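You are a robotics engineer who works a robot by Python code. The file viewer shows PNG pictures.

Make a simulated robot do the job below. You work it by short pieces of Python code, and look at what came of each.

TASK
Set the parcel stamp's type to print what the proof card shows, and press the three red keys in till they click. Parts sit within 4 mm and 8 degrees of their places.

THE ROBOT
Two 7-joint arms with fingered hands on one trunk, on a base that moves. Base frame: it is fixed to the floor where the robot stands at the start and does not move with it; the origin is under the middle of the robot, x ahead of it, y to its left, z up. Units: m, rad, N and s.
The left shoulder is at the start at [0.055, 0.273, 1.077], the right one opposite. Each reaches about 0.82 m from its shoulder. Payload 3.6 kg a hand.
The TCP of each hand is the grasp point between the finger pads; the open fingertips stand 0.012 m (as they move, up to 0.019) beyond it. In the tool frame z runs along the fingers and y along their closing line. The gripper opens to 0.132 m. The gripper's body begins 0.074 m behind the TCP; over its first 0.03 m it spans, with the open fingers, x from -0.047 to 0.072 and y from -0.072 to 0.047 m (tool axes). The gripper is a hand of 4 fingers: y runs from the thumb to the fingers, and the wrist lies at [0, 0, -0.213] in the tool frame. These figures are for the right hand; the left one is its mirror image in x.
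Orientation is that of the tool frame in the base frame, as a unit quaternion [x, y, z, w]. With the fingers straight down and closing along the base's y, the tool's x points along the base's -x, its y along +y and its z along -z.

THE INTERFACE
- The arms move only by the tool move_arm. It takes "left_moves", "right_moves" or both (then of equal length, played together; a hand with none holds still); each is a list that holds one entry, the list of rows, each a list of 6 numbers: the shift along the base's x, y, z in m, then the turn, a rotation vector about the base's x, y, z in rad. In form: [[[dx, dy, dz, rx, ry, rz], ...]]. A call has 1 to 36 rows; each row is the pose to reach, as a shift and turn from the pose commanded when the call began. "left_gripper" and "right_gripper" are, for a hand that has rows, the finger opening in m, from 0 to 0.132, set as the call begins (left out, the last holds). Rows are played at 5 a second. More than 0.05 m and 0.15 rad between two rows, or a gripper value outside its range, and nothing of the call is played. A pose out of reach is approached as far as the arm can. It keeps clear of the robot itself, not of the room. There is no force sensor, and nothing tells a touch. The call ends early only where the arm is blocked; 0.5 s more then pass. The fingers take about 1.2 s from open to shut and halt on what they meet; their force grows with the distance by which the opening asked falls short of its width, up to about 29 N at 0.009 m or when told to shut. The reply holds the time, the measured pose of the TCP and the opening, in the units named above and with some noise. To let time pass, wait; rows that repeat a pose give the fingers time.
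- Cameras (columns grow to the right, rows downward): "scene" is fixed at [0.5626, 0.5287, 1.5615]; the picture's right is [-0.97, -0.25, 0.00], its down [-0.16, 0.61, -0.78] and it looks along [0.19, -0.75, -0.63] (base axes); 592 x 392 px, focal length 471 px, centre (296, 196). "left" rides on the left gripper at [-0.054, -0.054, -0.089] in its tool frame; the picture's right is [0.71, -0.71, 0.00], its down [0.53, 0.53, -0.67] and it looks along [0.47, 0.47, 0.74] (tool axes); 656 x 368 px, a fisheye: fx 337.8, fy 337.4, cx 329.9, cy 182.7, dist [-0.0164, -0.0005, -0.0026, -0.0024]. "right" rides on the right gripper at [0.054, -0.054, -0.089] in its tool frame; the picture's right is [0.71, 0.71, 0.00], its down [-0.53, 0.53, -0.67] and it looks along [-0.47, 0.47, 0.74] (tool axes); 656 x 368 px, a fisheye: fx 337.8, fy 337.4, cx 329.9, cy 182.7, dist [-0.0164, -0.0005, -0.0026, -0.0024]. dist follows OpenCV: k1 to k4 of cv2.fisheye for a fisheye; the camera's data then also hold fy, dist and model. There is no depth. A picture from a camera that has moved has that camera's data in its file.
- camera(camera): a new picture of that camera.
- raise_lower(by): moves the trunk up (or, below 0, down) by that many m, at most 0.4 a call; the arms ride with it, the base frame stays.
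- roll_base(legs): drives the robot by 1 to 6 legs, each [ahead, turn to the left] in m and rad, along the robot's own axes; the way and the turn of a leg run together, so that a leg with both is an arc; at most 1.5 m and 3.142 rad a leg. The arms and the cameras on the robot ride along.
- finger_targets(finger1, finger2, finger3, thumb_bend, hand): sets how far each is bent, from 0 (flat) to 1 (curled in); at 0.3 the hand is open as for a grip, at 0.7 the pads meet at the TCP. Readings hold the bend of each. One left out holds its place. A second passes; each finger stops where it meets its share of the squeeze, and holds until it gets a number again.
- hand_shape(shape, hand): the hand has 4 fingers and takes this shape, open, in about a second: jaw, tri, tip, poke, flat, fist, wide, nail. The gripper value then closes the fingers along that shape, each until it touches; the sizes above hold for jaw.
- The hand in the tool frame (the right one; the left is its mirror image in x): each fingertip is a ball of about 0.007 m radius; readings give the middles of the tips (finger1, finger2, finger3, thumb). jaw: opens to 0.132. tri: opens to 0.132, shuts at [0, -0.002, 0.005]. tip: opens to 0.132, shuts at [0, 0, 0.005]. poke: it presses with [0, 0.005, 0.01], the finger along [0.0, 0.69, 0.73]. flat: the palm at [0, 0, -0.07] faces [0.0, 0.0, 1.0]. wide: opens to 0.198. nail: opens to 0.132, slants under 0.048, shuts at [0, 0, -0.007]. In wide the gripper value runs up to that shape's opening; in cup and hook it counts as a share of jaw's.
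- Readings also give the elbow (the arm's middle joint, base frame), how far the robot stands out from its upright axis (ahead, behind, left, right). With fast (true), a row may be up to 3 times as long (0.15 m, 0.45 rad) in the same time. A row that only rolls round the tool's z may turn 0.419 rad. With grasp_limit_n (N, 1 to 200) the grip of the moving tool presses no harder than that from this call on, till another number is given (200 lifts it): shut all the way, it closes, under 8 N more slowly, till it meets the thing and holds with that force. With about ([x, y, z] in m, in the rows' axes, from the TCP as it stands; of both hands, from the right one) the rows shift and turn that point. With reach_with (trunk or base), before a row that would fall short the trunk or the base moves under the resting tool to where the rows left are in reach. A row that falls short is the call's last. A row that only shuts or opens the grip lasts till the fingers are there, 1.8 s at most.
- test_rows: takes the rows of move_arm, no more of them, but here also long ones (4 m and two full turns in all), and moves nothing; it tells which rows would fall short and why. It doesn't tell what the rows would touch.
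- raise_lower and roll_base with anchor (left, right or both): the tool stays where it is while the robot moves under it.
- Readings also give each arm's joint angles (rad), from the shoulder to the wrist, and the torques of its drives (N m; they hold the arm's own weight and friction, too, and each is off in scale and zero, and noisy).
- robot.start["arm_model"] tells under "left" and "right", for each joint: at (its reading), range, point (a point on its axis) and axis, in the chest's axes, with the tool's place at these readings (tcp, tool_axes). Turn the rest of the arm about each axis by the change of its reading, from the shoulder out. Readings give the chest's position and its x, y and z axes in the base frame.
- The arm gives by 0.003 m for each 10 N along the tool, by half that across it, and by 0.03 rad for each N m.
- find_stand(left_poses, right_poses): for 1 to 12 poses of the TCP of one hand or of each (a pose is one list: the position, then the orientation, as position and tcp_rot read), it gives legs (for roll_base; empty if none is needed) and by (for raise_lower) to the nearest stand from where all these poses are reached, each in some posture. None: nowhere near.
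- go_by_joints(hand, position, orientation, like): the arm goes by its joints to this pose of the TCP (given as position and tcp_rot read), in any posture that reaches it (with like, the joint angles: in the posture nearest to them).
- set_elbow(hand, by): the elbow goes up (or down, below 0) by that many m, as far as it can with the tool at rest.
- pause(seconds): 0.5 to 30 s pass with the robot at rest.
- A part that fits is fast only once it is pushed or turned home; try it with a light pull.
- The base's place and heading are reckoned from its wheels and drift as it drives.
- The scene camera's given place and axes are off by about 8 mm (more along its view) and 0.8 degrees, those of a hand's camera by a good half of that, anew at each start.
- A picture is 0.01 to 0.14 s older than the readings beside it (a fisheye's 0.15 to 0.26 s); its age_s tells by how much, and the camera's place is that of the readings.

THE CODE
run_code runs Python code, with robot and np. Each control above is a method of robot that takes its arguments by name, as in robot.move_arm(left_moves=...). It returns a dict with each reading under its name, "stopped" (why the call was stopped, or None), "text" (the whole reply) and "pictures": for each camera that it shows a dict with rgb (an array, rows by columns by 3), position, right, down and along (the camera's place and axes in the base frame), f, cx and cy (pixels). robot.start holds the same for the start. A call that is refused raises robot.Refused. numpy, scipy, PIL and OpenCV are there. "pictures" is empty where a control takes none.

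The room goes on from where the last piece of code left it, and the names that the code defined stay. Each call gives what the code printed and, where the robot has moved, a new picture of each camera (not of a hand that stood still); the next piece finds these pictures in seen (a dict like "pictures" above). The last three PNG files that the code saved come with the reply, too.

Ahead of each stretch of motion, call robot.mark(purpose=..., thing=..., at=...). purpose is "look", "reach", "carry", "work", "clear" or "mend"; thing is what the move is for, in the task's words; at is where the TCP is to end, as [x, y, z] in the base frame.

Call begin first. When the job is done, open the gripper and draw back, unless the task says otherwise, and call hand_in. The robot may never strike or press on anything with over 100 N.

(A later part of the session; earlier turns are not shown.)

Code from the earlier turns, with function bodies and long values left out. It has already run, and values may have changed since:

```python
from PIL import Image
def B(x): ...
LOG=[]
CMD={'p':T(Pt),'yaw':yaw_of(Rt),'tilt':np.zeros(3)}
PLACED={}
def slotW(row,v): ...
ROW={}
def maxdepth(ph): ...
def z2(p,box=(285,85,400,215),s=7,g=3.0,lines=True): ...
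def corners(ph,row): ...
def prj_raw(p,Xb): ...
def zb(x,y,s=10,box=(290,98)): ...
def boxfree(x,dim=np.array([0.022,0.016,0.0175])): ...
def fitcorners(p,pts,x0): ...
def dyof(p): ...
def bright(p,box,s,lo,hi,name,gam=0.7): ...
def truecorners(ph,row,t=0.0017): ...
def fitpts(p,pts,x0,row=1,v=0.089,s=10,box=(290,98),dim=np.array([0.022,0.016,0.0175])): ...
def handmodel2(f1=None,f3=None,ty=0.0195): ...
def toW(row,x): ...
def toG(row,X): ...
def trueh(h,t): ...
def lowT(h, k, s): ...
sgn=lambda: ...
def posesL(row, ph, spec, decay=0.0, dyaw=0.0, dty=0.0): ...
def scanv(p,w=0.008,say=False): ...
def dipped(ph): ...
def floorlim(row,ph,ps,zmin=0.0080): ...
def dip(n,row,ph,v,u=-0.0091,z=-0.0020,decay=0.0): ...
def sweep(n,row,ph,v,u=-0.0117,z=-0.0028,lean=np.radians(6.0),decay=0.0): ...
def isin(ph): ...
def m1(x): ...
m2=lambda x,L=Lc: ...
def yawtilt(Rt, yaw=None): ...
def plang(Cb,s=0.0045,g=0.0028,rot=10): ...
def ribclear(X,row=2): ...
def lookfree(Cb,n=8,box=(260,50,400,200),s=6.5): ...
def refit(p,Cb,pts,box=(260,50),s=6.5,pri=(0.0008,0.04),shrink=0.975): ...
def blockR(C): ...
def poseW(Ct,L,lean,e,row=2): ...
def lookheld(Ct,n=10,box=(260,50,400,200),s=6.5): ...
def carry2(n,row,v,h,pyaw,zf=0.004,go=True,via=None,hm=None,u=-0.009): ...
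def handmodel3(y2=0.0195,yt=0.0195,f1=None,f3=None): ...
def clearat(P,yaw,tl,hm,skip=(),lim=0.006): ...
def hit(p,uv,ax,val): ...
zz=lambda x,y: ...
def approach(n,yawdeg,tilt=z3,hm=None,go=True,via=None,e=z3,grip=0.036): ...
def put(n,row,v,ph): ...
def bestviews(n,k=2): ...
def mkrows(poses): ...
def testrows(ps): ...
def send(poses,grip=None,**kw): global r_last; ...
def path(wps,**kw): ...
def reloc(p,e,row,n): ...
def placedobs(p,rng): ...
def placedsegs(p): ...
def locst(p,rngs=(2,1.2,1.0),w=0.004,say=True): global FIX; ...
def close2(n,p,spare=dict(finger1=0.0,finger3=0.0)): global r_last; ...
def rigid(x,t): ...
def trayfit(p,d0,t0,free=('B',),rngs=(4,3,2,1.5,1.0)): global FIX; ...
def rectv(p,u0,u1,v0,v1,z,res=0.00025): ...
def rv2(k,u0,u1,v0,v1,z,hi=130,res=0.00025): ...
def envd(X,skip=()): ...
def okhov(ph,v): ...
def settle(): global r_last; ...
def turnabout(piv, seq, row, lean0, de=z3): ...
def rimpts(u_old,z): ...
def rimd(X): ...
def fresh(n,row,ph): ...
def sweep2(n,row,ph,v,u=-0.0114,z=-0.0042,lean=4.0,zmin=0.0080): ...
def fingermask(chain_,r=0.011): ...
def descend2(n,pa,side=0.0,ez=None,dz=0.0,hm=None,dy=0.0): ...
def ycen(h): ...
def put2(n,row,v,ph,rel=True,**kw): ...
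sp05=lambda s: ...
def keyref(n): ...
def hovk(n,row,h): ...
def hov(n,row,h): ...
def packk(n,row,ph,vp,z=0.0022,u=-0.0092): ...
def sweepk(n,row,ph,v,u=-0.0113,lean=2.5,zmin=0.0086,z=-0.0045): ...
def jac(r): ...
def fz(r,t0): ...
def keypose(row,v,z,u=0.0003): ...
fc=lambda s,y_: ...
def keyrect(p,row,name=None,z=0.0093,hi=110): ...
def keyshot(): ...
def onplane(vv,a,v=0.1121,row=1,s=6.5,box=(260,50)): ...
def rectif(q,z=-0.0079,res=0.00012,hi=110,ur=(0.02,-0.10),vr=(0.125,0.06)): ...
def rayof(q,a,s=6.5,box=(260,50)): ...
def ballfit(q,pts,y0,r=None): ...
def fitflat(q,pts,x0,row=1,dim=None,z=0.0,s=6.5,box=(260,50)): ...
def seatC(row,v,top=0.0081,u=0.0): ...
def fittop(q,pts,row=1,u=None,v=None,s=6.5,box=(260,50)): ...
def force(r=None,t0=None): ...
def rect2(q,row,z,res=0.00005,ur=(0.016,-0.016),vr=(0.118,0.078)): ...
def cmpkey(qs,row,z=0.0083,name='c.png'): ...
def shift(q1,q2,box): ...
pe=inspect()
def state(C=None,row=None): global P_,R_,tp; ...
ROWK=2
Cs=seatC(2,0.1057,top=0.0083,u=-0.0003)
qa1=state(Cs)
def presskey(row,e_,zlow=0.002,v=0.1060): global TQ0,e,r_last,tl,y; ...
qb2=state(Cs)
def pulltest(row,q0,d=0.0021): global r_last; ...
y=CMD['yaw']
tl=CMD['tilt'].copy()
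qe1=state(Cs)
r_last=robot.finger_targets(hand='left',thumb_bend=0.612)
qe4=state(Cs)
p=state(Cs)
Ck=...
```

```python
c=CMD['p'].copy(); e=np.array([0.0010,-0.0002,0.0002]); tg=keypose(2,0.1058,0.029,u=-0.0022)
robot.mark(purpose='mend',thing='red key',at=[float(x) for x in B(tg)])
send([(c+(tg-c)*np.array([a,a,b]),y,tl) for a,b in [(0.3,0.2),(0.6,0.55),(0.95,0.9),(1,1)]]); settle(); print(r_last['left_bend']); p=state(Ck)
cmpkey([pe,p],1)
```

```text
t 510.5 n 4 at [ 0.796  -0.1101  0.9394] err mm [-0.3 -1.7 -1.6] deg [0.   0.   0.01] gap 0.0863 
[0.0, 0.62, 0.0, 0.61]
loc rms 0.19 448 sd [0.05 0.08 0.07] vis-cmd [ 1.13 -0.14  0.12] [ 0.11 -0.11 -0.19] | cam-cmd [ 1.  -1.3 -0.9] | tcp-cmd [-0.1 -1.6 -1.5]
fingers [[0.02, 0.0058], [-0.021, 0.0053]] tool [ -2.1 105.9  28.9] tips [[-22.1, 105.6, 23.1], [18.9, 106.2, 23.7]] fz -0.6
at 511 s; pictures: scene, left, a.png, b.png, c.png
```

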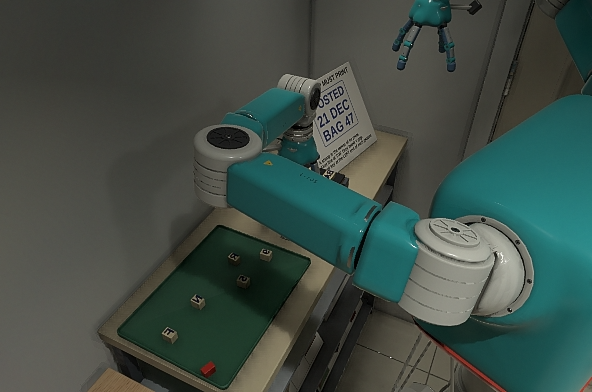

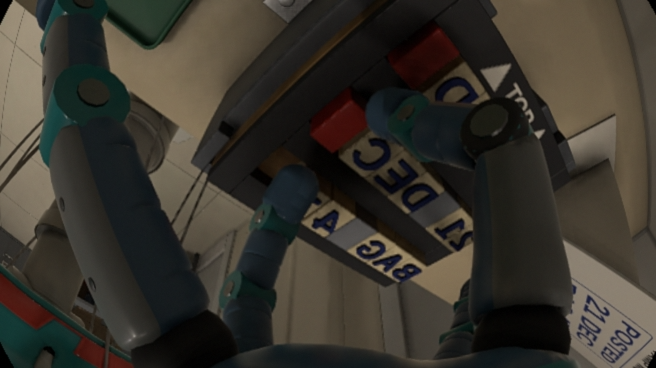

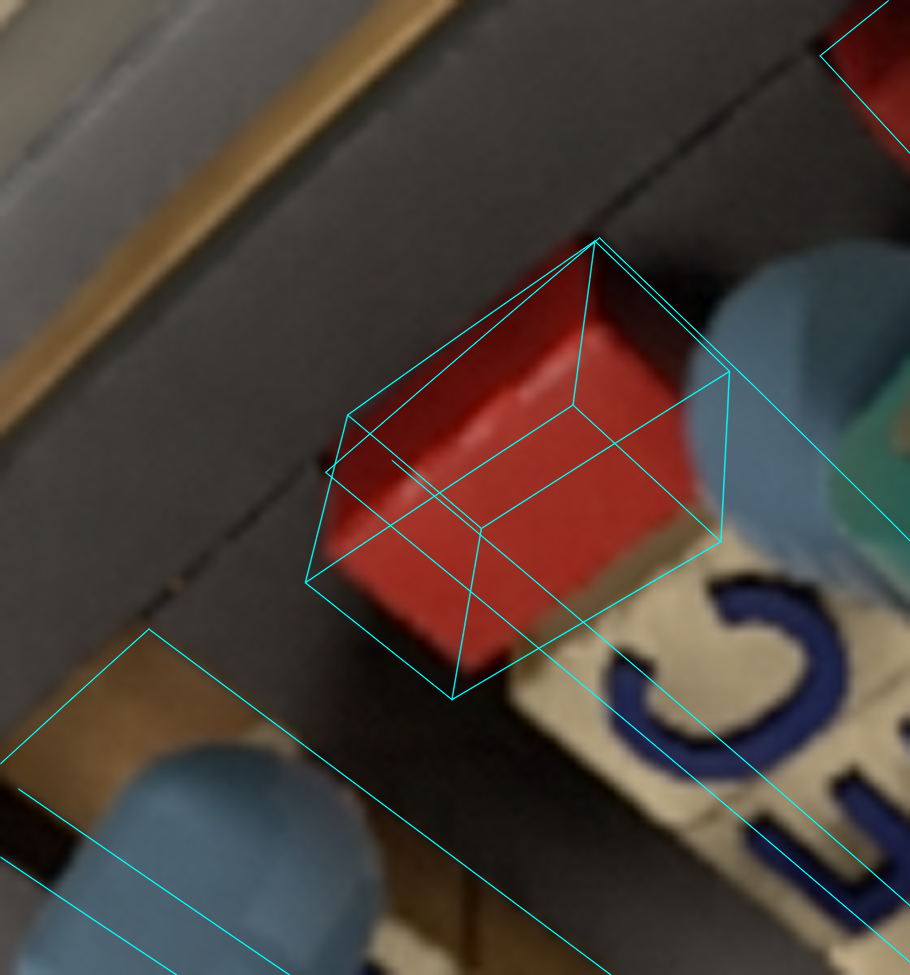

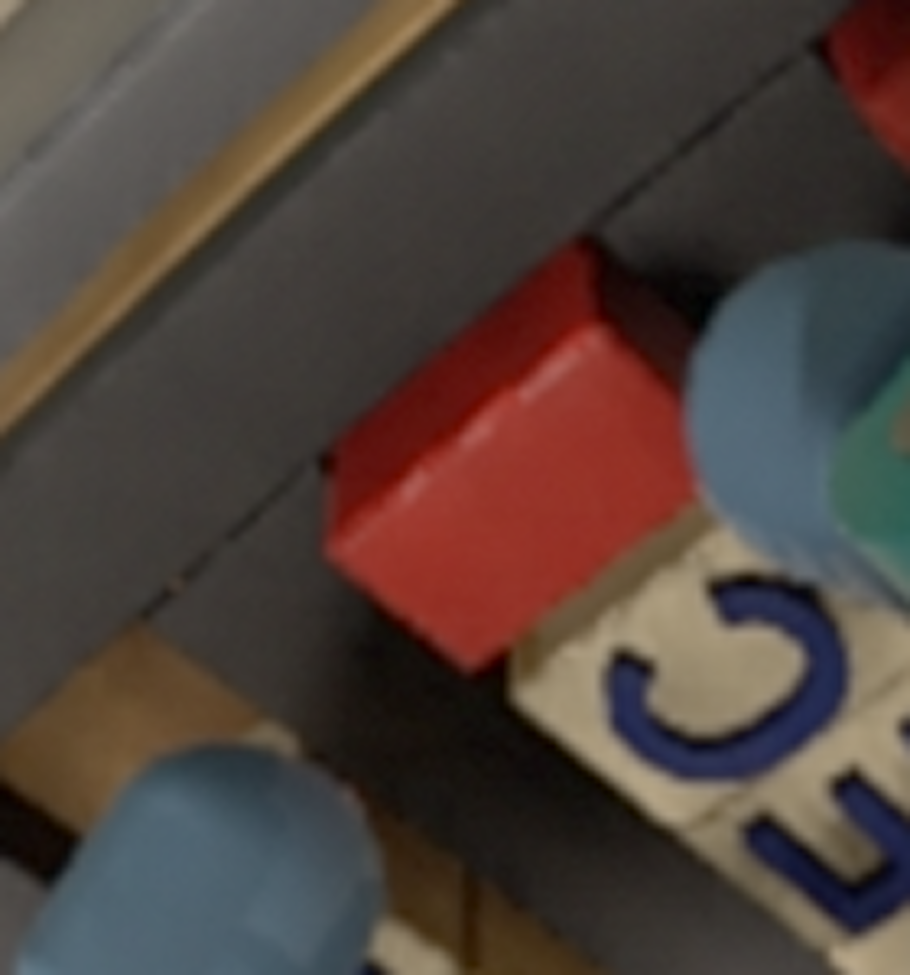

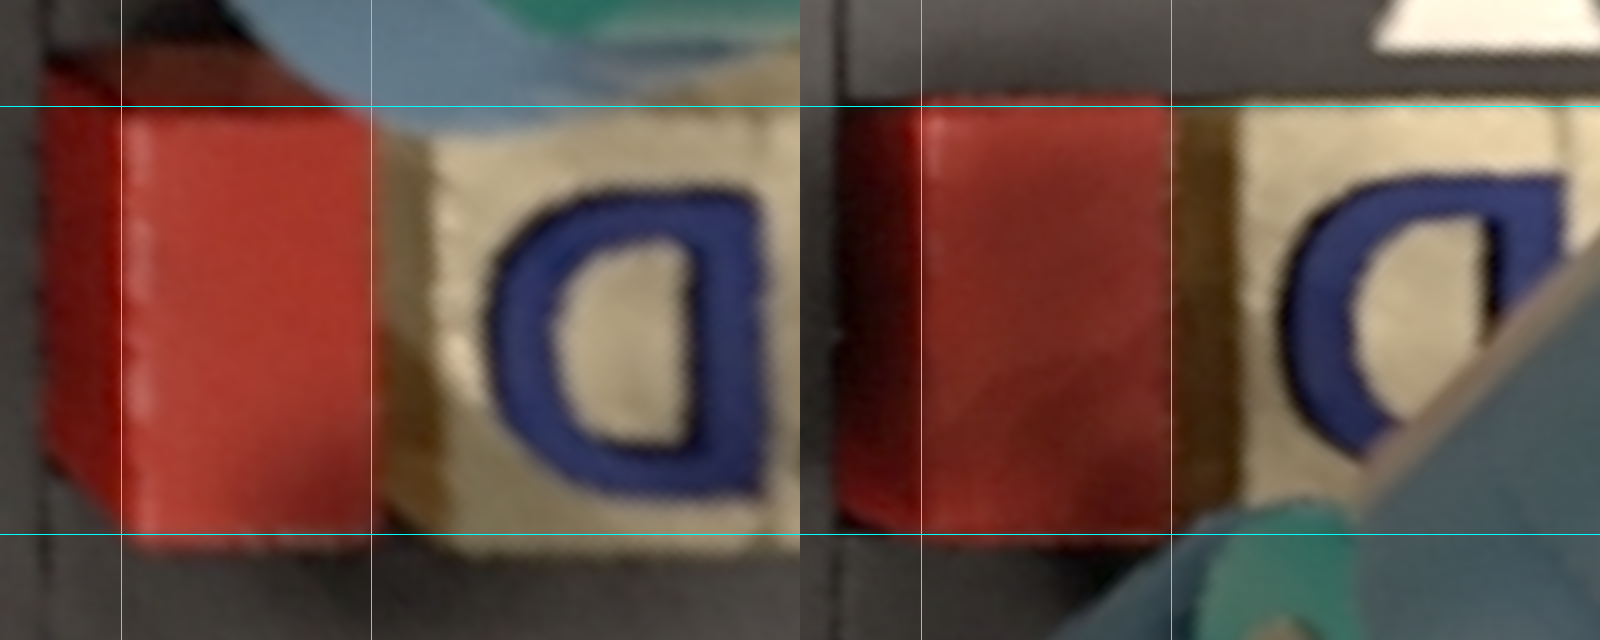

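```python
import inspect as _i
cmpkey([qa1,p,qb2,qe1],2); print(CMD, ROWK)
Image.fromarray(robot.camera(camera='left')['pictures']['left']['rgb']).resize((1312,736),Image.LANCZOS).save('l.png')
```

```text
{'p': array([ 0.7963, -0.1084,  0.941 ]), 'yaw': 3.1386909781196115, 'tilt': array([0., 0., 0.])} 2
at 511 s; pictures: c.png, l.png
```

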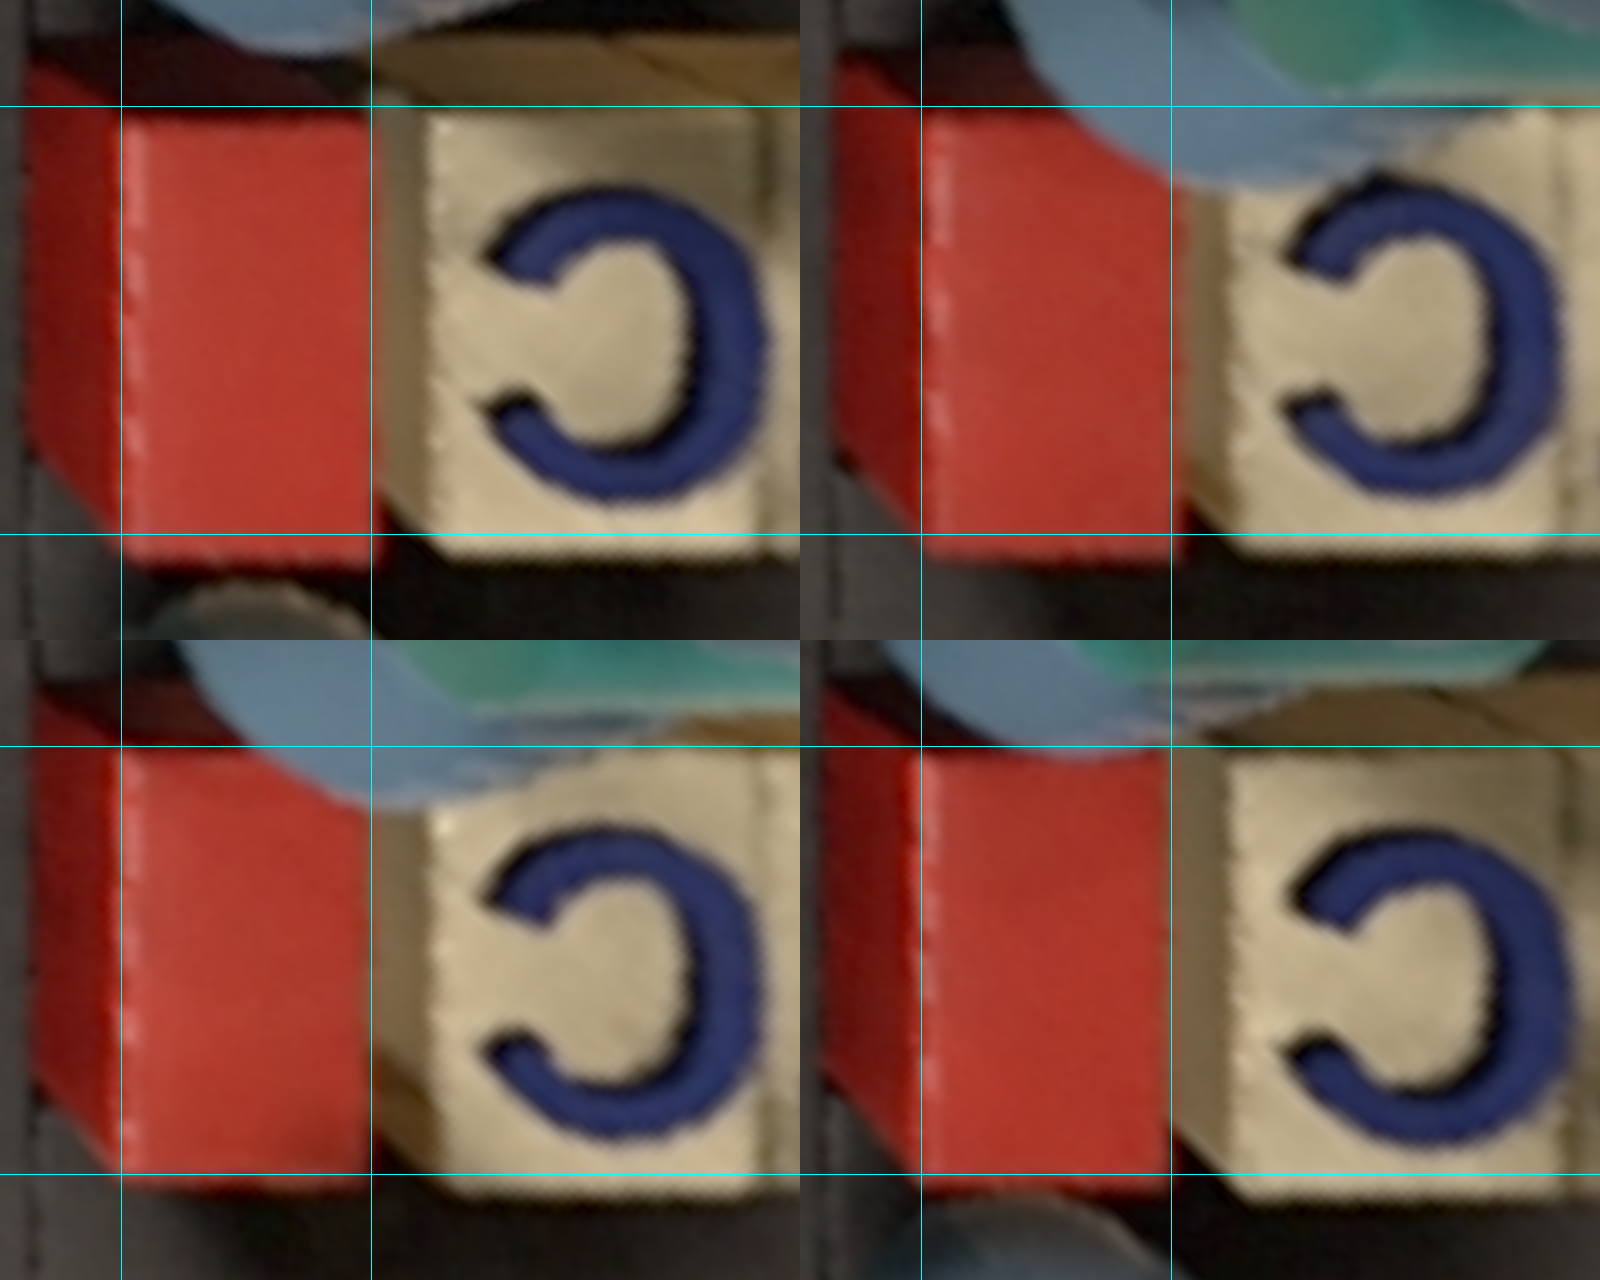

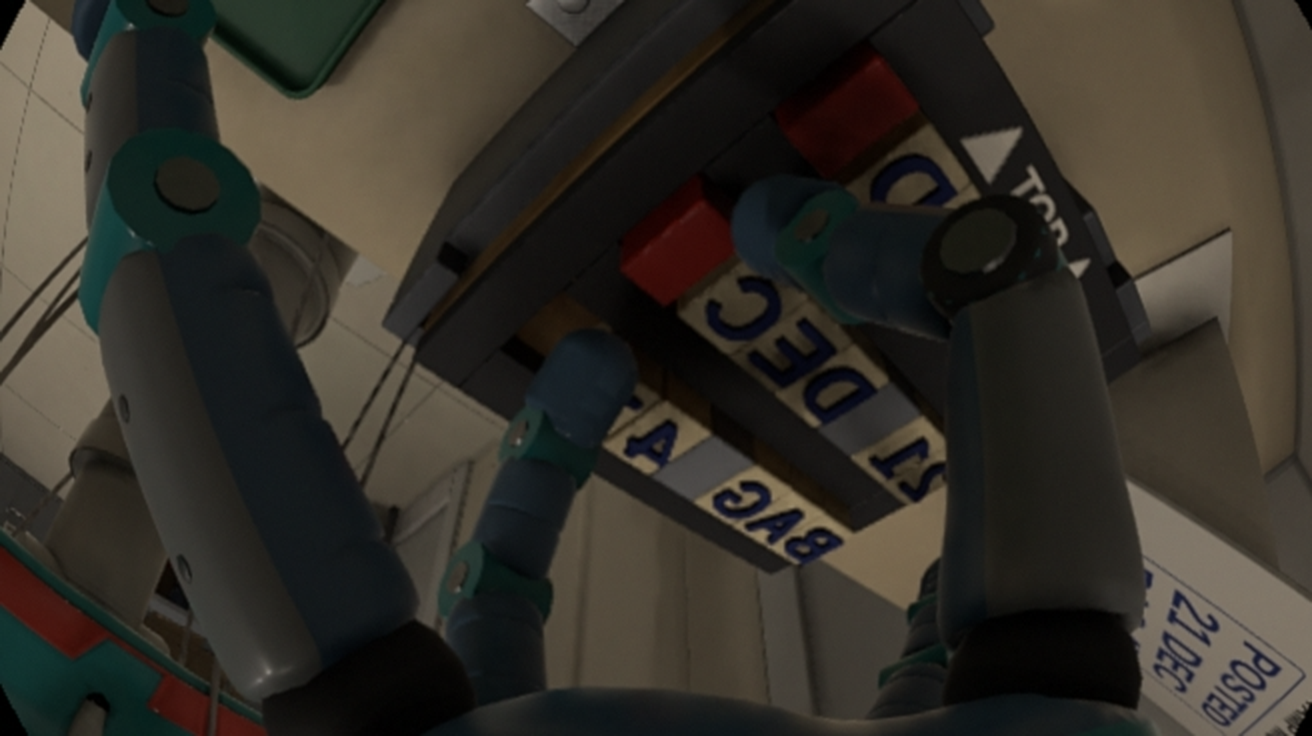

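```python
robot.mark(purpose='mend',thing='red key',at=[float(x) for x in B(toW(2,[0,0.106,0.0255]))])
qx,kp=presskey(2,[0.001,0,0],zlow=0.0035)
robot.mark(purpose='clear',thing='red key',at=[float(x) for x in B(toW(2,[0,0.106,0.0245]))])
send([kp(z) for z in (0.008,0.015,0.021,0.0245)])
r_last=robot.finger_targets(hand='left',finger2=0.630,thumb_bend=0.635)
qf2=state(Cs); cmpkey([qa1,qf2,qb2,qe1],2)
```

```text
t 512.0 n 3 at [ 0.7994 -0.108   0.937 ] err mm [ 1.1  0.4 -0.7] deg [0.   0.   0.01] gap 0.0869 
[-0.0005, 0.0074, 0.0059] [-0.0001, -0.0066, 0.0053]
loc rms 0.2 402 sd [0.05 0.08 0.07] vis-cmd [1.82 0.51 0.08] [ 0.14 -0.04 -0.18] | cam-cmd [-0.   0.  -0.8] | tcp-cmd [ 1.2  0.4 -0.7]
fingers [[0.0074, 0.0059], [-0.0066, 0.0053]] tool [  0.6 106.5  25.6] tips [[-6.8, 107.0, 19.7], [7.2, 106.6, 20.3]] fz 0.0
t 515.0 n 8 at [ 0.7997 -0.1085  0.9345] err mm [ 0.5 -1.5 18.8] deg [-0.33 -0.77  0.08] gap 0.0848 
F [-0.4  4.4 35.5]
t 516.2 n 4 at [ 0.7982 -0.1095  0.9351] err mm [-0.2 -1.1 -1.6] deg [0.   0.   0.01] gap 0.0848 
loc rms 0.19 442 sd [0.05 0.08 0.07] vis-cmd [ 1.56 -1.23 -0.4 ] [ 0.16 -0.08 -0.18] | cam-cmd [ 0.3 -1.2  0.9] | tcp-cmd [ 0.1 -1.1 -1.6]
fingers [[0.0177, 0.0046], [-0.0183, 0.0051]] tool [  0.4 104.8  24.1] tips [[-17.3, 104.7, 19.5], [18.7, 104.7, 19.0]] fz 0.8
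at 517 s; pictures: scene, left, a.png, b.png, c.png
```

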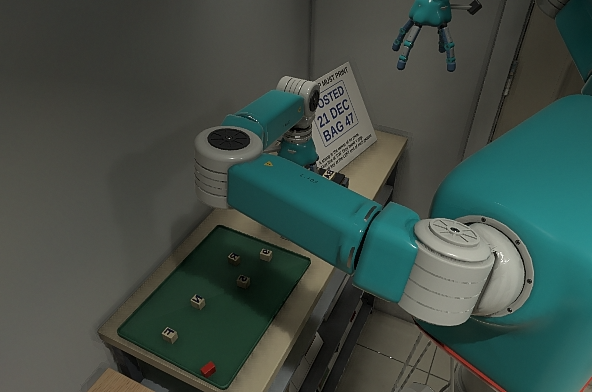

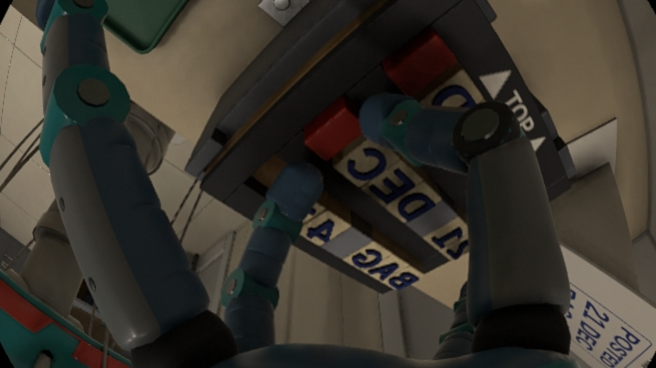

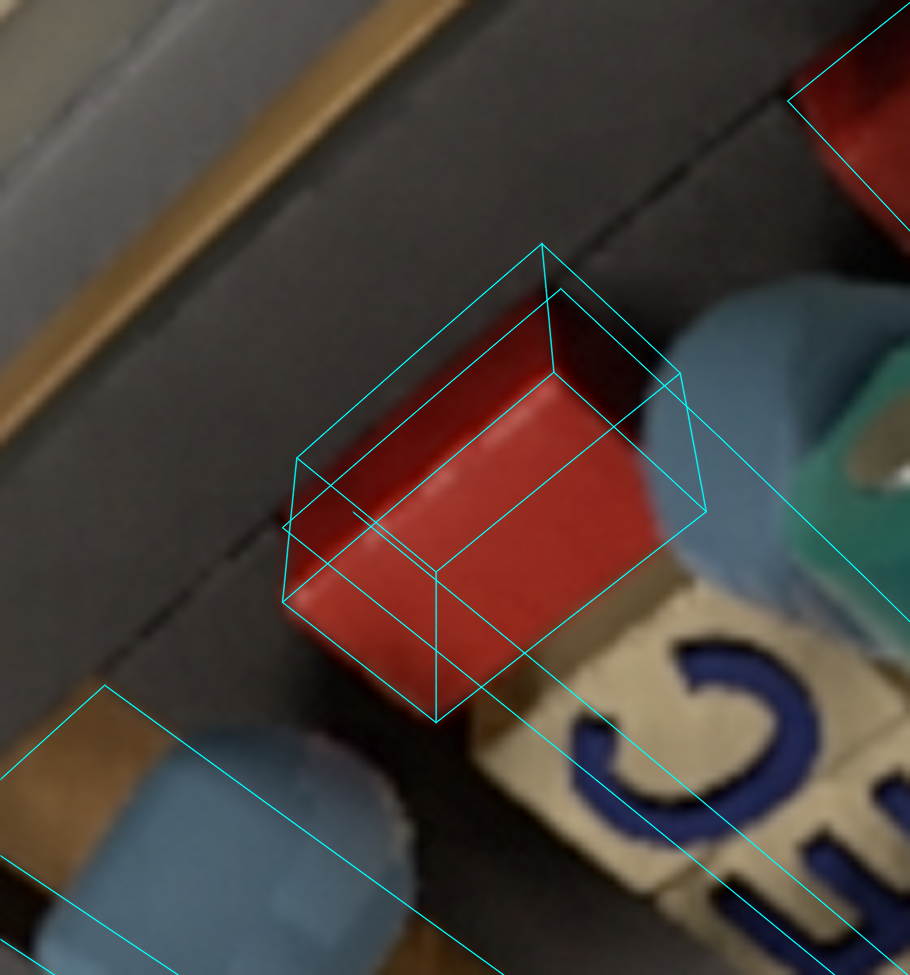

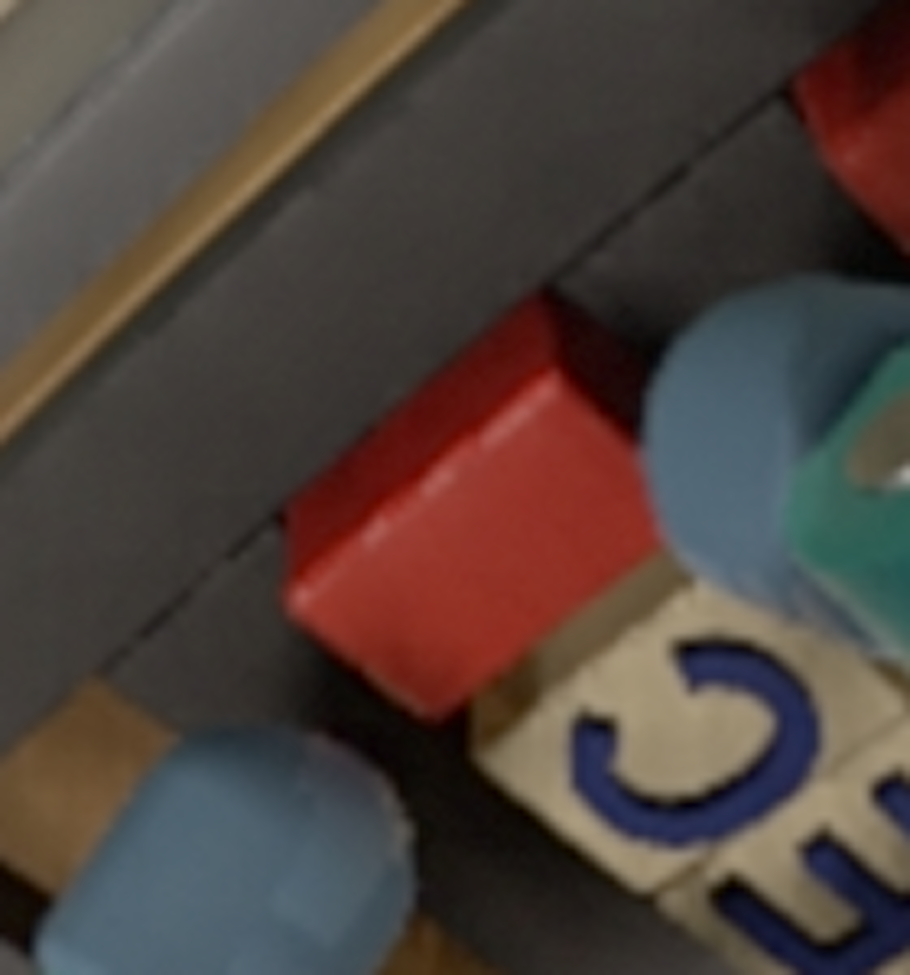

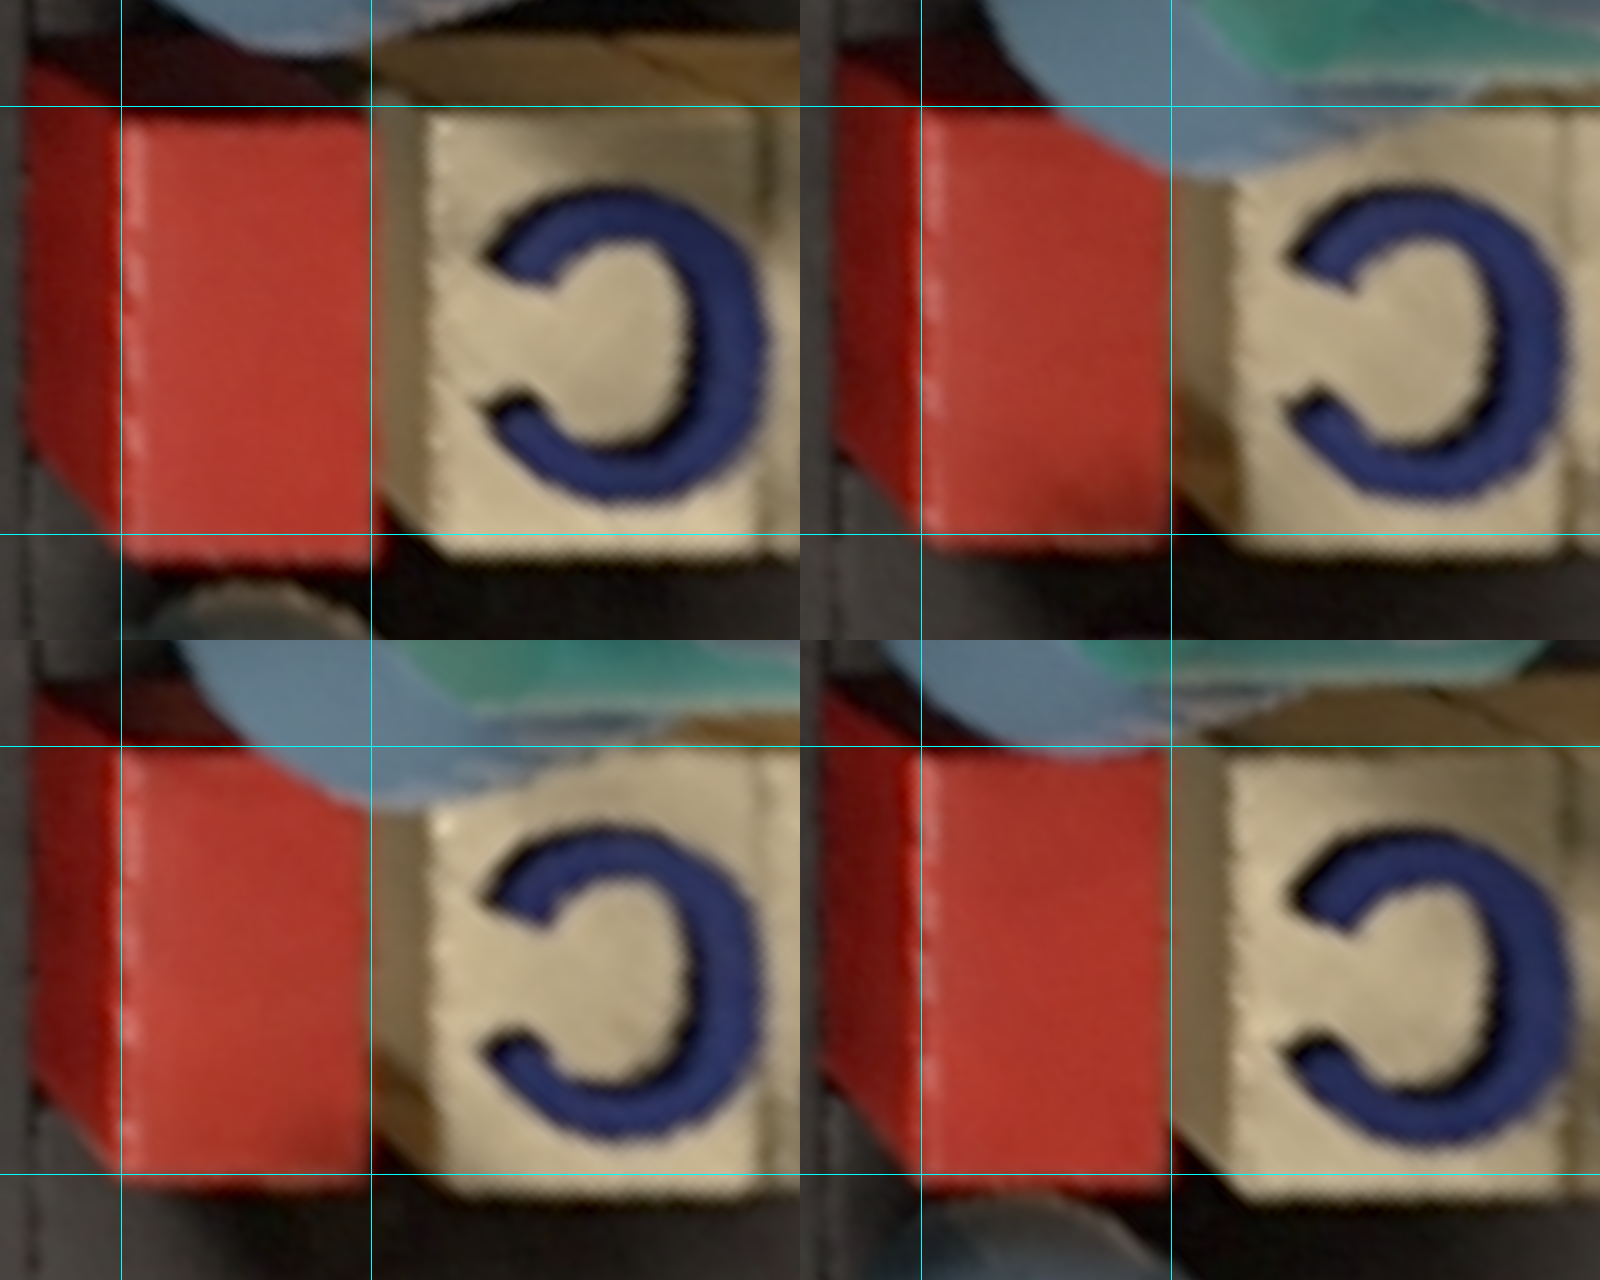

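```python
PLACED['k2']=slotW(2,0.1060); ROW['k2']=2
print(r_last['text'][:1800])
last=None
for i,(r,c) in enumerate(LOG):
    if 'left_fingertips' not in r: continue
    ft=np.array(r['left_fingertips']); key=tuple(np.round(ft[[0,1,3],:].ravel()*500).astype(int))
    if key!=last and (i<60 or i>len(LOG)-50): print(i,r['t'],r['left_finger_gap'],np.round(ft*1e3,1).tolist())
    last=key
print(len(LOG))
```

```text
t: 517.1
left_position: [0.762, -0.2625, 0.9351]
left_tcp_rot: [-0.634, 0.774, 0.0, 0.0]
left_finger_gap: 0.0858
left_shape: fingers
left_bend: [0.0, 0.63, 0.0, 0.63]
left_fingertips: [[-0.0981, 0.0005, -0.0114], [0.0001, 0.0177, 0.0046], [0.0985, 0.0005, -0.0116], [0.0, -0.0183, 0.0051]]
left_joint angles: [1.555, 0.648, -1.381, 1.513, -1.508, 1.468, 1.566]
left_joint torques: [16.11, 5.91, 6.04, -0.3, -0.12, -0.18, -0.15]
left_elbow: [0.7888, 0.0243, 1.1755]
right_position: [0.5438, -0.5098, 1.1559]
right_tcp_rot: [0.293, 0.956, -0.001, -0.001]
right_finger_gap: 0.1319
right_shape: jaw
right_bend: [0.3, 0.3, 0.3, 0.3]
right_fingertips: [[0.0718, -0.0002, 0.0051], [0.0, 0.0717, 0.0058], [-0.0726, -0.0003, 0.0047], [0.0008, -0.0732, 0.0043]]
right_joint angles: [1.836, 1.094, -1.227, 1.648, 1.979, -1.813, -0.557]
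right_joint torques: [13.92, 2.75, 3.72, -2.44, 0.09, -0.17, 0.05]
right_elbow: [0.2777, -0.5961, 1.2878]
trunk travel left (down, up): [-0.421, 0.254]
robot x, y, heading: [0.3005, -0.0724, -0.596]
stands out: [0.545, 0.254, 0.418, 0.514]
chest position: [0.3073, -0.0759, 1.1444]
chest axes: [[0.828, -0.5598, -0.0309], [0.5601, 0.8284, 0.0], [0.0255, -0.0173, 0.9995]]
0 11.8 0.0352 [[-95.1, 0.5, -9.7], [-0.6, 24.2, 4.9], [96.2, 0.1, -8.8], [0.3, -24.1, 5.1]]
4 17.2 0.0206 [[-90.9, -0.4, -4.2], [-0.3, 17.0, 4.1], [90.8, -0.3, -5.1], [-0.3, -14.1, 4.6]]
5 22.0 0.019 [[-85.7, 0.3, -1.0], [0.0, 16.7, 5.7], [84.6, 0.2, -0.9], [0.1, -15.1, 5.1]]
6 23.7 0.0182 [[-88.3, -0.6, -3.5], [0.0, 16.7, 5.7], [89.3, 0.0, -4.0], [0.1, -15.1, 5.1]]
7 25.0 0.0178 [[-88.7, -0.1, -3.3], [0.0, 16.7, 5.7], [88.3, 0.1, -2.7], [0.1, -14.8, 6.3]]
9 28.9 0.0258 [[-94.3, 0.9, -8.5], [0.3, 20.3, 5.0], [91.9, -0.2, -5.7], [0.4, -19.4, 5.8]]
10 32.5 0.0354 [[-94.3, 0.9, -8.5], [-0.5, 24.7, 4.8], [91.9, -0.2, -5.7], [-0.6, -25.3, 6.2]]
13 39.2 0.0863 [[-98.3, 0.1, -11.8], [0.1, 16.6, 5.4], [100.3, -0.1, -12.8], [-0.2, -16.3, 5.8]]
15 41.5 0.0862 [[-98.3, 0.1, -11.8], [0.1, 16.6, 5.4], [100.3, -0.1, -12.8], [-0.4, -15.0, 4.7]]
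16 43.8 0.0871 [[-98.3, 0.1, -11.8], [0.3, 19.7, 4.9], [99.4, 0.0, -12.6], [0.1, -20.3, 3.9]]
17 47.2 0.0356 [[-97.5, -0.1, -10.3], [0.5, 25.0, 5.2], [96.0, 0.3, -8.7], [0.2, -24.7, 5.2]]
19 53.1 0.0865 [[-98.4, -0.1, -12.3], [-0.1, 15.4, 4.8], [99.3, 0.6, -11.5], [0.6, -15.1, 5.8]]
21 55.6 0.0866 [[-98.4, -0.1, -12.3], [-0.1, 17.5, 6.3], [99.3, 0.6, -11.5], [0.2, -16.2, 5.7]]
22 58.3 0.0875 [[-98.4, -0.1, -12.3], [0.0, 19.6, 4.9], [99.3, 0.6, -11.5], [0.7, -19.8, 6.3]]
23 63.3 0.0884 [[-98.4, -0.1, -12.3], [0.0, 24.5, 4.9], [28.7, 0.0, 5.8], [-0.1, -25.1, 5.6]]
25 65.8 0.0881 [[-98.4, -0.1, -12.3], [0.0, 24.5, 4.9], [28.7, 0.0, 5.8], [0.2, -24.9, 5.0]]
26 69.9 0.0866 [[-98.4, -0.1, -12.3], [-0.4, 15.5, 4.8], [28.7, 0.0, 5.8], [0.0, -15.9, 7.0]]
27 73.0 0.087 [[-98.4, -0.1, -12.3], [0.0, 15.1, 5.4], [89.0, 0.3, -5.0], [-0.7, -16.4, 7.3]]
30 76.2 0.0864 [[-98.4, -0.1, -12.3], [0.1, 18.9, 6.0], [94.8, -0.2, -9.4], [-0.3, -14.3, 5.7]]
31 78.7 0.0874 [[-98.4, -0.1, -12.3], [-0.5, 20.5, 4.9], [99.0, 0.7, -11.9], [-0.4, -19.9, 5.8]]
32 81.5 0.0364 [[-96.4, -0.4, -8.8], [-0.1, 24.9, 4.8], [97.0, 0.0, -9.9], [0.4, -24.8, 4.7]]
34 89.1 0.0854 [[-97.9, -0.6, -10.9], [0.3, 16.8, 5.5], [98.4, 0.1, -12.1], [0.2, -15.1, 5.3]]
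37 92.0 0.0859 [[-97.9, -0.6, -10.9], [-0.1, 17.1, 5.3], [98.4, 0.1, -12.1], [-0.4, -15.5, 6.5]]
38 94.6 0.0865 [[-97.9, -0.6, -10.9], [-0.5, 19.8, 6.4], [98.4, 0.1, -12.1], [-0.3, -19.7, 4.2]]
39 98.6 0.0346 [[-96.2, -0.4, -9.8], [0.7, 24.6, 6.6], [96.8, 0.1, -10.8], [-0.3, -25.1, 5.4]]
41 104.8 0.0857 [[-98.1, 0.0, -11.3], [-0.4, 17.0, 6.3], [99.3, -0.3, -12.2], [-0.2, -15.1, 4.5]]
45 109.0 0.0856 [[-98.1, 0.0, -11.3], [0.7, 18.0, 6.3], [99.3, -0.3, -12.2], [-0.2, -15.1, 4.5]]
46 110.0 0.0862 [[-98.1, 0.0, -11.3], [0.2, 17.0, 4.7], [99.3, -0.3, -12.2], [-0.1, -16.1, 7.1]]
47 111.5 0.0852 [[-98.1, 0.0, -11.3], [-0.3, 18.0, 5.9], [99.3, -0.3, -12.2], [-0.5, -14.5, 3.3]]
52 116.0 0.0866 [[-98.1, 0.0, -11.3], [0.3, 16.2, 6.1], [99.3, -0.3, -12.2], [-0.4, -15.6, 6.8]]
53 117.1 0.086 [[-98.1, 0.0, -11.3], [0.4, 18.4, 5.5], [99.3, -0.3, -12.2], [-0.2, -13.8, 5.5]]
54 120.9 0.0868 [[-98.1, 0.0, -11.3], [0.1, 21.8, 4.3], [99.3, -0.3, -12.2], [-0.2, -20.8, 4.7]]
55 123.2 0.0851 [[-98.1, 0.0, -11.3], [-0.1, 18.0, 5.7], [99.3, -0.3, -12.2], [0.2, -13.2, 1.7]]
59 126.7 0.0848 [[-98.1, 0.0, -11.3], [0.0, 18.9, 6.0], [99.3, -0.3, -12.2], [0.1, -11.9, 0.3]]
189 421.7 0.0248 [[-86.3, -0.1, -1.9], [-0.6, 14.1, 3.1], [88.2, -0.4, -3.8], [0.1, -14.6, 4.0]]
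190 424.4 0.0327 [[-95.8, 1.0, -9.4], [0.3, 22.9, 5.5], [94.0, 0.2, -5.3], [0.1, -23.0, 4.8]]
191 427.4 0.0827 [[-95.8, 1.0, -9.4], [0.2, 16.6, 5.7], [94.0, 0.2, -5.3], [-0.1, -12.1, 3.7]]
194 432.6 0.0826 [[-95.8, 1.0, -9.4], [0.2, 16.6, 5.7], [94.3, -0.4, -7.1], [0.1, -10.7, 3.9]]
195 435.0 0.0848 [[-95.8, 1.0, -9.4], [0.4, 24.3, 4.8], [93.2, -0.3, -5.7], [0.4, -23.4, 5.3]]
196 438.1 0.0832 [[-95.8, 1.0, -9.4], [-0.4, 15.4, 6.3], [93.1, 0.4, -7.5], [0.3, -14.8, 5.8]]
200 444.7 0.0845 [[-95.8, 1.0, -9.4], [0.2, 20.0, 4.9], [93.1, 0.4, -7.5], [-0.5, -19.7, 5.4]]
201 447.9 0.0823 [[-95.8, 1.0, -9.4], [-0.3, 6.5, 5.9], [93.1, 0.4, -7.5], [-0.1, -5.0, 5.7]]
204 452.5 0.0842 [[-95.8, 1.0, -9.4], [-0.2, 19.3, 4.5], [93.1, 0.4, -7.5], [0.4, -20.0, 5.0]]
205 454.9 0.0835 [[-95.8, 1.0, -9.4], [0.4, 16.6, 4.6], [93.1, 0.4, -7.5], [0.4, -16.4, 5.2]]
206 456.3 0.0838 [[-95.8, 1.0, -9.4], [-0.5, 16.9, 6.7], [93.1, 0.4, -7.5], [0.1, -16.9, 4.9]]
207 458.4 0.0837 [[-95.8, 1.0, -9.4], [-0.1, 14.9, 6.1], [93.1, 0.4, -7.5], [0.2, -15.5, 5.4]]
208 460.1 0.0329 [[-95.8, 1.0, -9.4], [0.4, 23.9, 6.7], [96.3, 0.3, -9.4], [0.5, -24.3, 5.1]]
212 468.9 0.0858 [[-98.1, 0.5, -11.4], [-0.4, 14.5, 5.5], [98.5, 0.5, -11.6], [-0.5, -16.1, 6.3]]
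215 473.8 0.0858 [[-98.1, 0.5, -11.4], [-0.2, 16.6, 6.2], [98.5, 0.5, -11.6], [-0.6, -14.8, 5.3]]
216 475.2 0.0858 [[-98.1, 0.5, -11.4], [-0.2, 16.6, 6.2], [98.5, 0.5, -11.6], [-0.6, -15.8, 5.2]]
217 477.0 0.0865 [[-98.1, 0.5, -11.4], [-0.6, 20.0, 5.6], [98.5, 0.5, -11.6], [0.1, -18.7, 6.8]]
218 480.0 0.0847 [[-98.1, 0.5, -11.4], [-0.1, 7.9, 6.4], [98.5, 0.5, -11.6], [0.5, -3.4, 6.0]]
219 481.3 0.0848 [[-98.1, 0.5, -11.4], [-0.3, 7.1, 5.1], [98.5, 0.5, -11.6], [0.3, -10.3, 4.5]]
220 483.3 0.0864 [[-98.1, 0.5, -11.4], [-0.8, 20.5, 5.0], [98.5, 0.5, -11.6], [0.3, -20.6, 5.1]]
221 486.0 0.086 [[-98.1, 0.5, -11.4], [-0.3, 16.5, 6.0], [98.5, 0.5, -11.6], [0.3, -14.4, 5.9]]
222 487.9 0.0864 [[-98.1, 0.5, -11.4], [-0.1, 12.8, 3.7], [98.5, 0.5, -11.6], [0.0, -18.2, 6.9]]
225 493.1 0.0865 [[-98.1, 0.5, -11.4], [-0.2, 13.5, 3.1], [98.5, 0.5, -11.6], [0.0, -18.2, 6.9]]
227 496.5 0.0864 [[-98.1, 0.5, -11.4], [-0.2, 19.8, 4.4], [98.5, 0.5, -11.6], [0.2, -17.8, 5.9]]
228 499.4 0.0846 [[-98.1, 0.5, -11.4], [-0.6, 5.9, 4.4], [98.5, 0.5, -11.6], [-0.3, -8.3, 4.4]]
229 500.7 0.0847 [[-98.1, 0.5, -11.4], [-0.3, 8.9, 6.5], [98.5, 0.5, -11.6], [-0.3, -7.3, 5.9]]
230 502.8 0.0862 [[-98.1, 0.5, -11.4], [-0.1, 17.9, 4.7], [98.5, 0.5, -11.6], [0.2, -18.5, 4.7]]
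231 504.1 0.0862 [[-98.1, 0.5, -11.4], [-0.1, 17.9, 4.7], [98.5, 0.5, -11.6], [0.5, -17.6, 5.2]]
232 510.5 0.0863 [[-98.1, 0.5, -11.4], [0.3, 20.0, 5.8], [98.5, 0.5, -11.6], [-0.2, -19.4, 4.9]]
233 512.0 0.0869 [[-98.1, 0.5, -11.4], [0.3, 20.0, 5.8], [98.5, 0.5, -11.6], [-0.4, -21.0, 5.3]]
234 515.0 0.0848 [[-98.1, 0.5, -11.4], [-0.4, 5.3, 6.8], [98.5, 0.5, -11.6], [-0.3, -5.3, 5.5]]
235 516.2 0.0848 [[-98.1, 0.5, -11.4], [0.1, 9.2, 4.4], [98.5, 0.5, -11.6], [0.7, -7.3, 3.8]]
236
at 517 s; pictures: none, as the robot has not moved
```

```python
robot.mark(purpose='work',thing='red key',at=[float(x) for x in B(toW(2,[-0.0004,0.1057,0.0136]))])
r_last=robot.finger_targets(hand='left',finger2=0.622,thumb_bend=0.629)
e=np.array([0.0012,-0.0002,0.0002])
send([(keypose(2,0.1059,0.020,u=-0.0005),y,tl),(keypose(2,0.1059,0.0158,u=-0.0005),y,tl)]); settle(); print(force()); qf3=state(Cs)
```

```text
t 518.7 n 2 at [ 0.8002 -0.1105  0.927 ] err mm [ 2.4 -2.2 -0.8] deg [-0.09  0.07  0.01] gap 0.0862 
[-1.2 -0.4  0.1]
loc rms 0.19 432 sd [0.04 0.08 0.06] vis-cmd [ 2.28 -1.49  0.19] [ 0.13 -0.07 -0.14] | cam-cmd [ 2.6 -2.3  0.3] | tcp-cmd [ 2.4 -2.2 -0.8]
fingers [[0.0202, 0.0045], [-0.0196, 0.0052]] tool [  0.6 104.6  15.8] tips [[-19.6, 104.5, 11.3], [20.2, 104.0, 10.6]] fz -0.1
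at 519 s; pictures: scene, left, a.png, b.png
```

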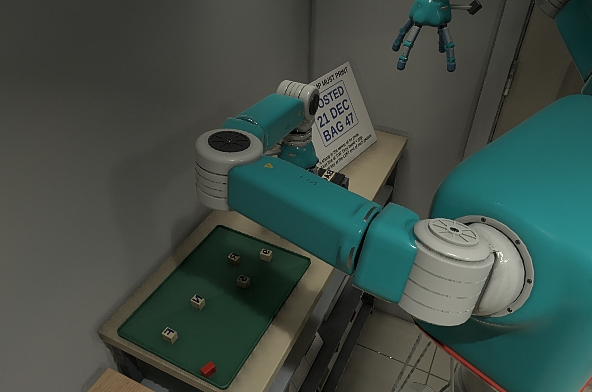

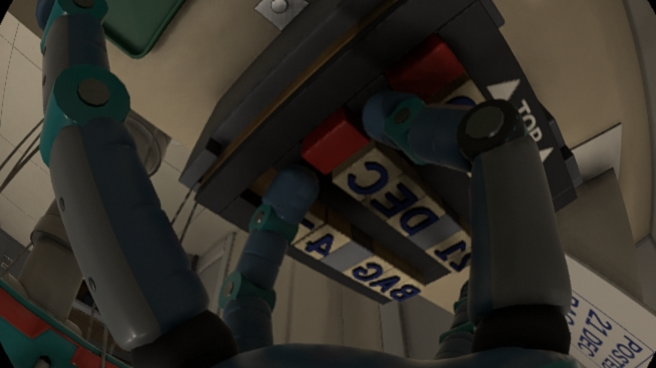

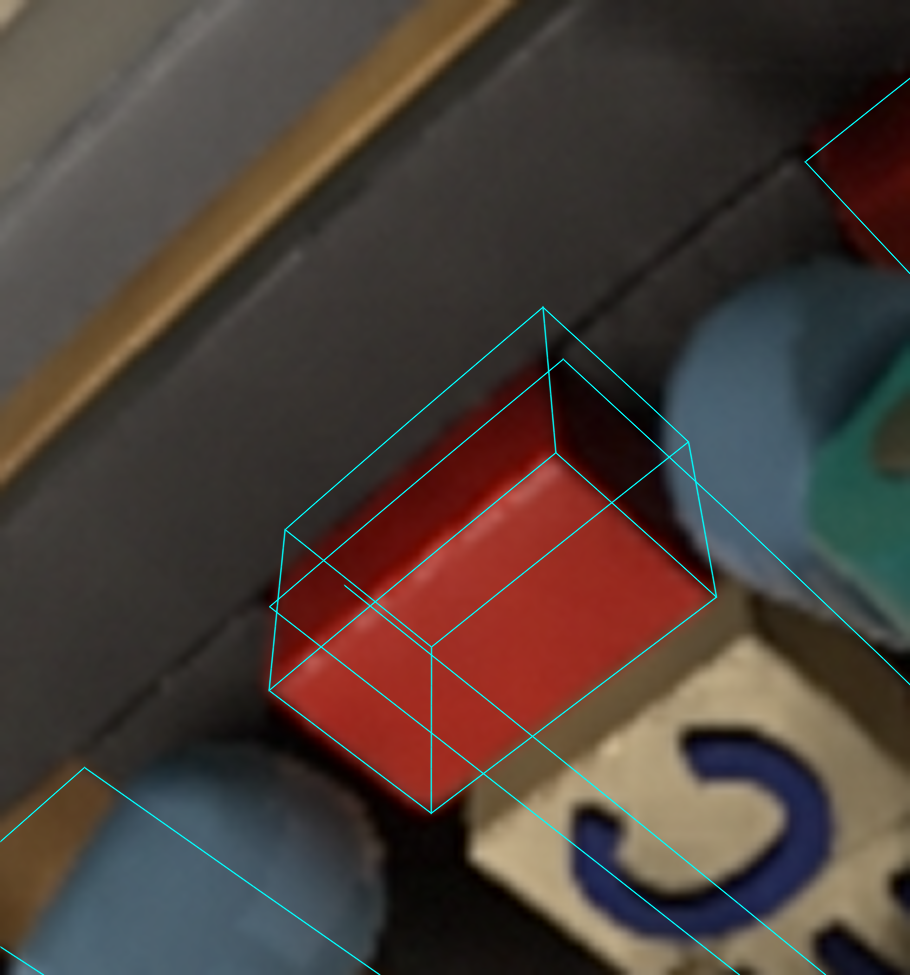

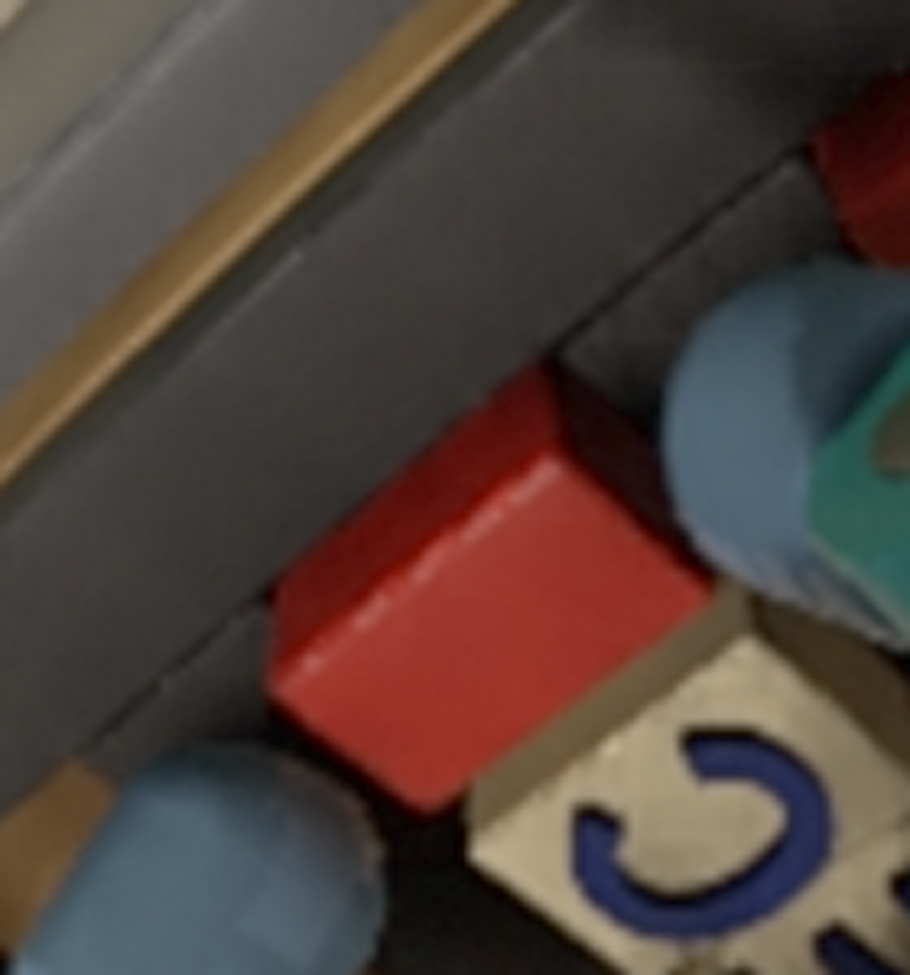

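```python
c=CMD['p'].copy(); send([(c+[-0.0009,0.0013,-0.0010],y,tl),(c+[-0.0009,0.0014,-0.0022],y,tl)]); settle(); print(force()); qf4=state(Cs)
```

```text
t 519.9 n 2 at [ 0.7968 -0.108   0.9258] err mm [-0.1 -1.1  0.2] deg [0.   0.   0.01] gap 0.0862 
[-1.1 -0.9  0.4]
loc rms 0.19 413 sd [0.04 0.08 0.06] vis-cmd [ 1.25 -0.83  0.15] [ 0.14 -0.03 -0.11] | cam-cmd [ 0.7 -1.3  1.5] | tcp-cmd [ 0.1 -1.   0.2]
fingers [[0.0202, 0.0045], [-0.0196, 0.0052]] tool [ -1.4 106.7  13.6] tips [[-21.6, 106.5, 9.0], [18.2, 106.0, 8.4]] fz 0.5
at 520 s; pictures: scene, a.png, b.png
```

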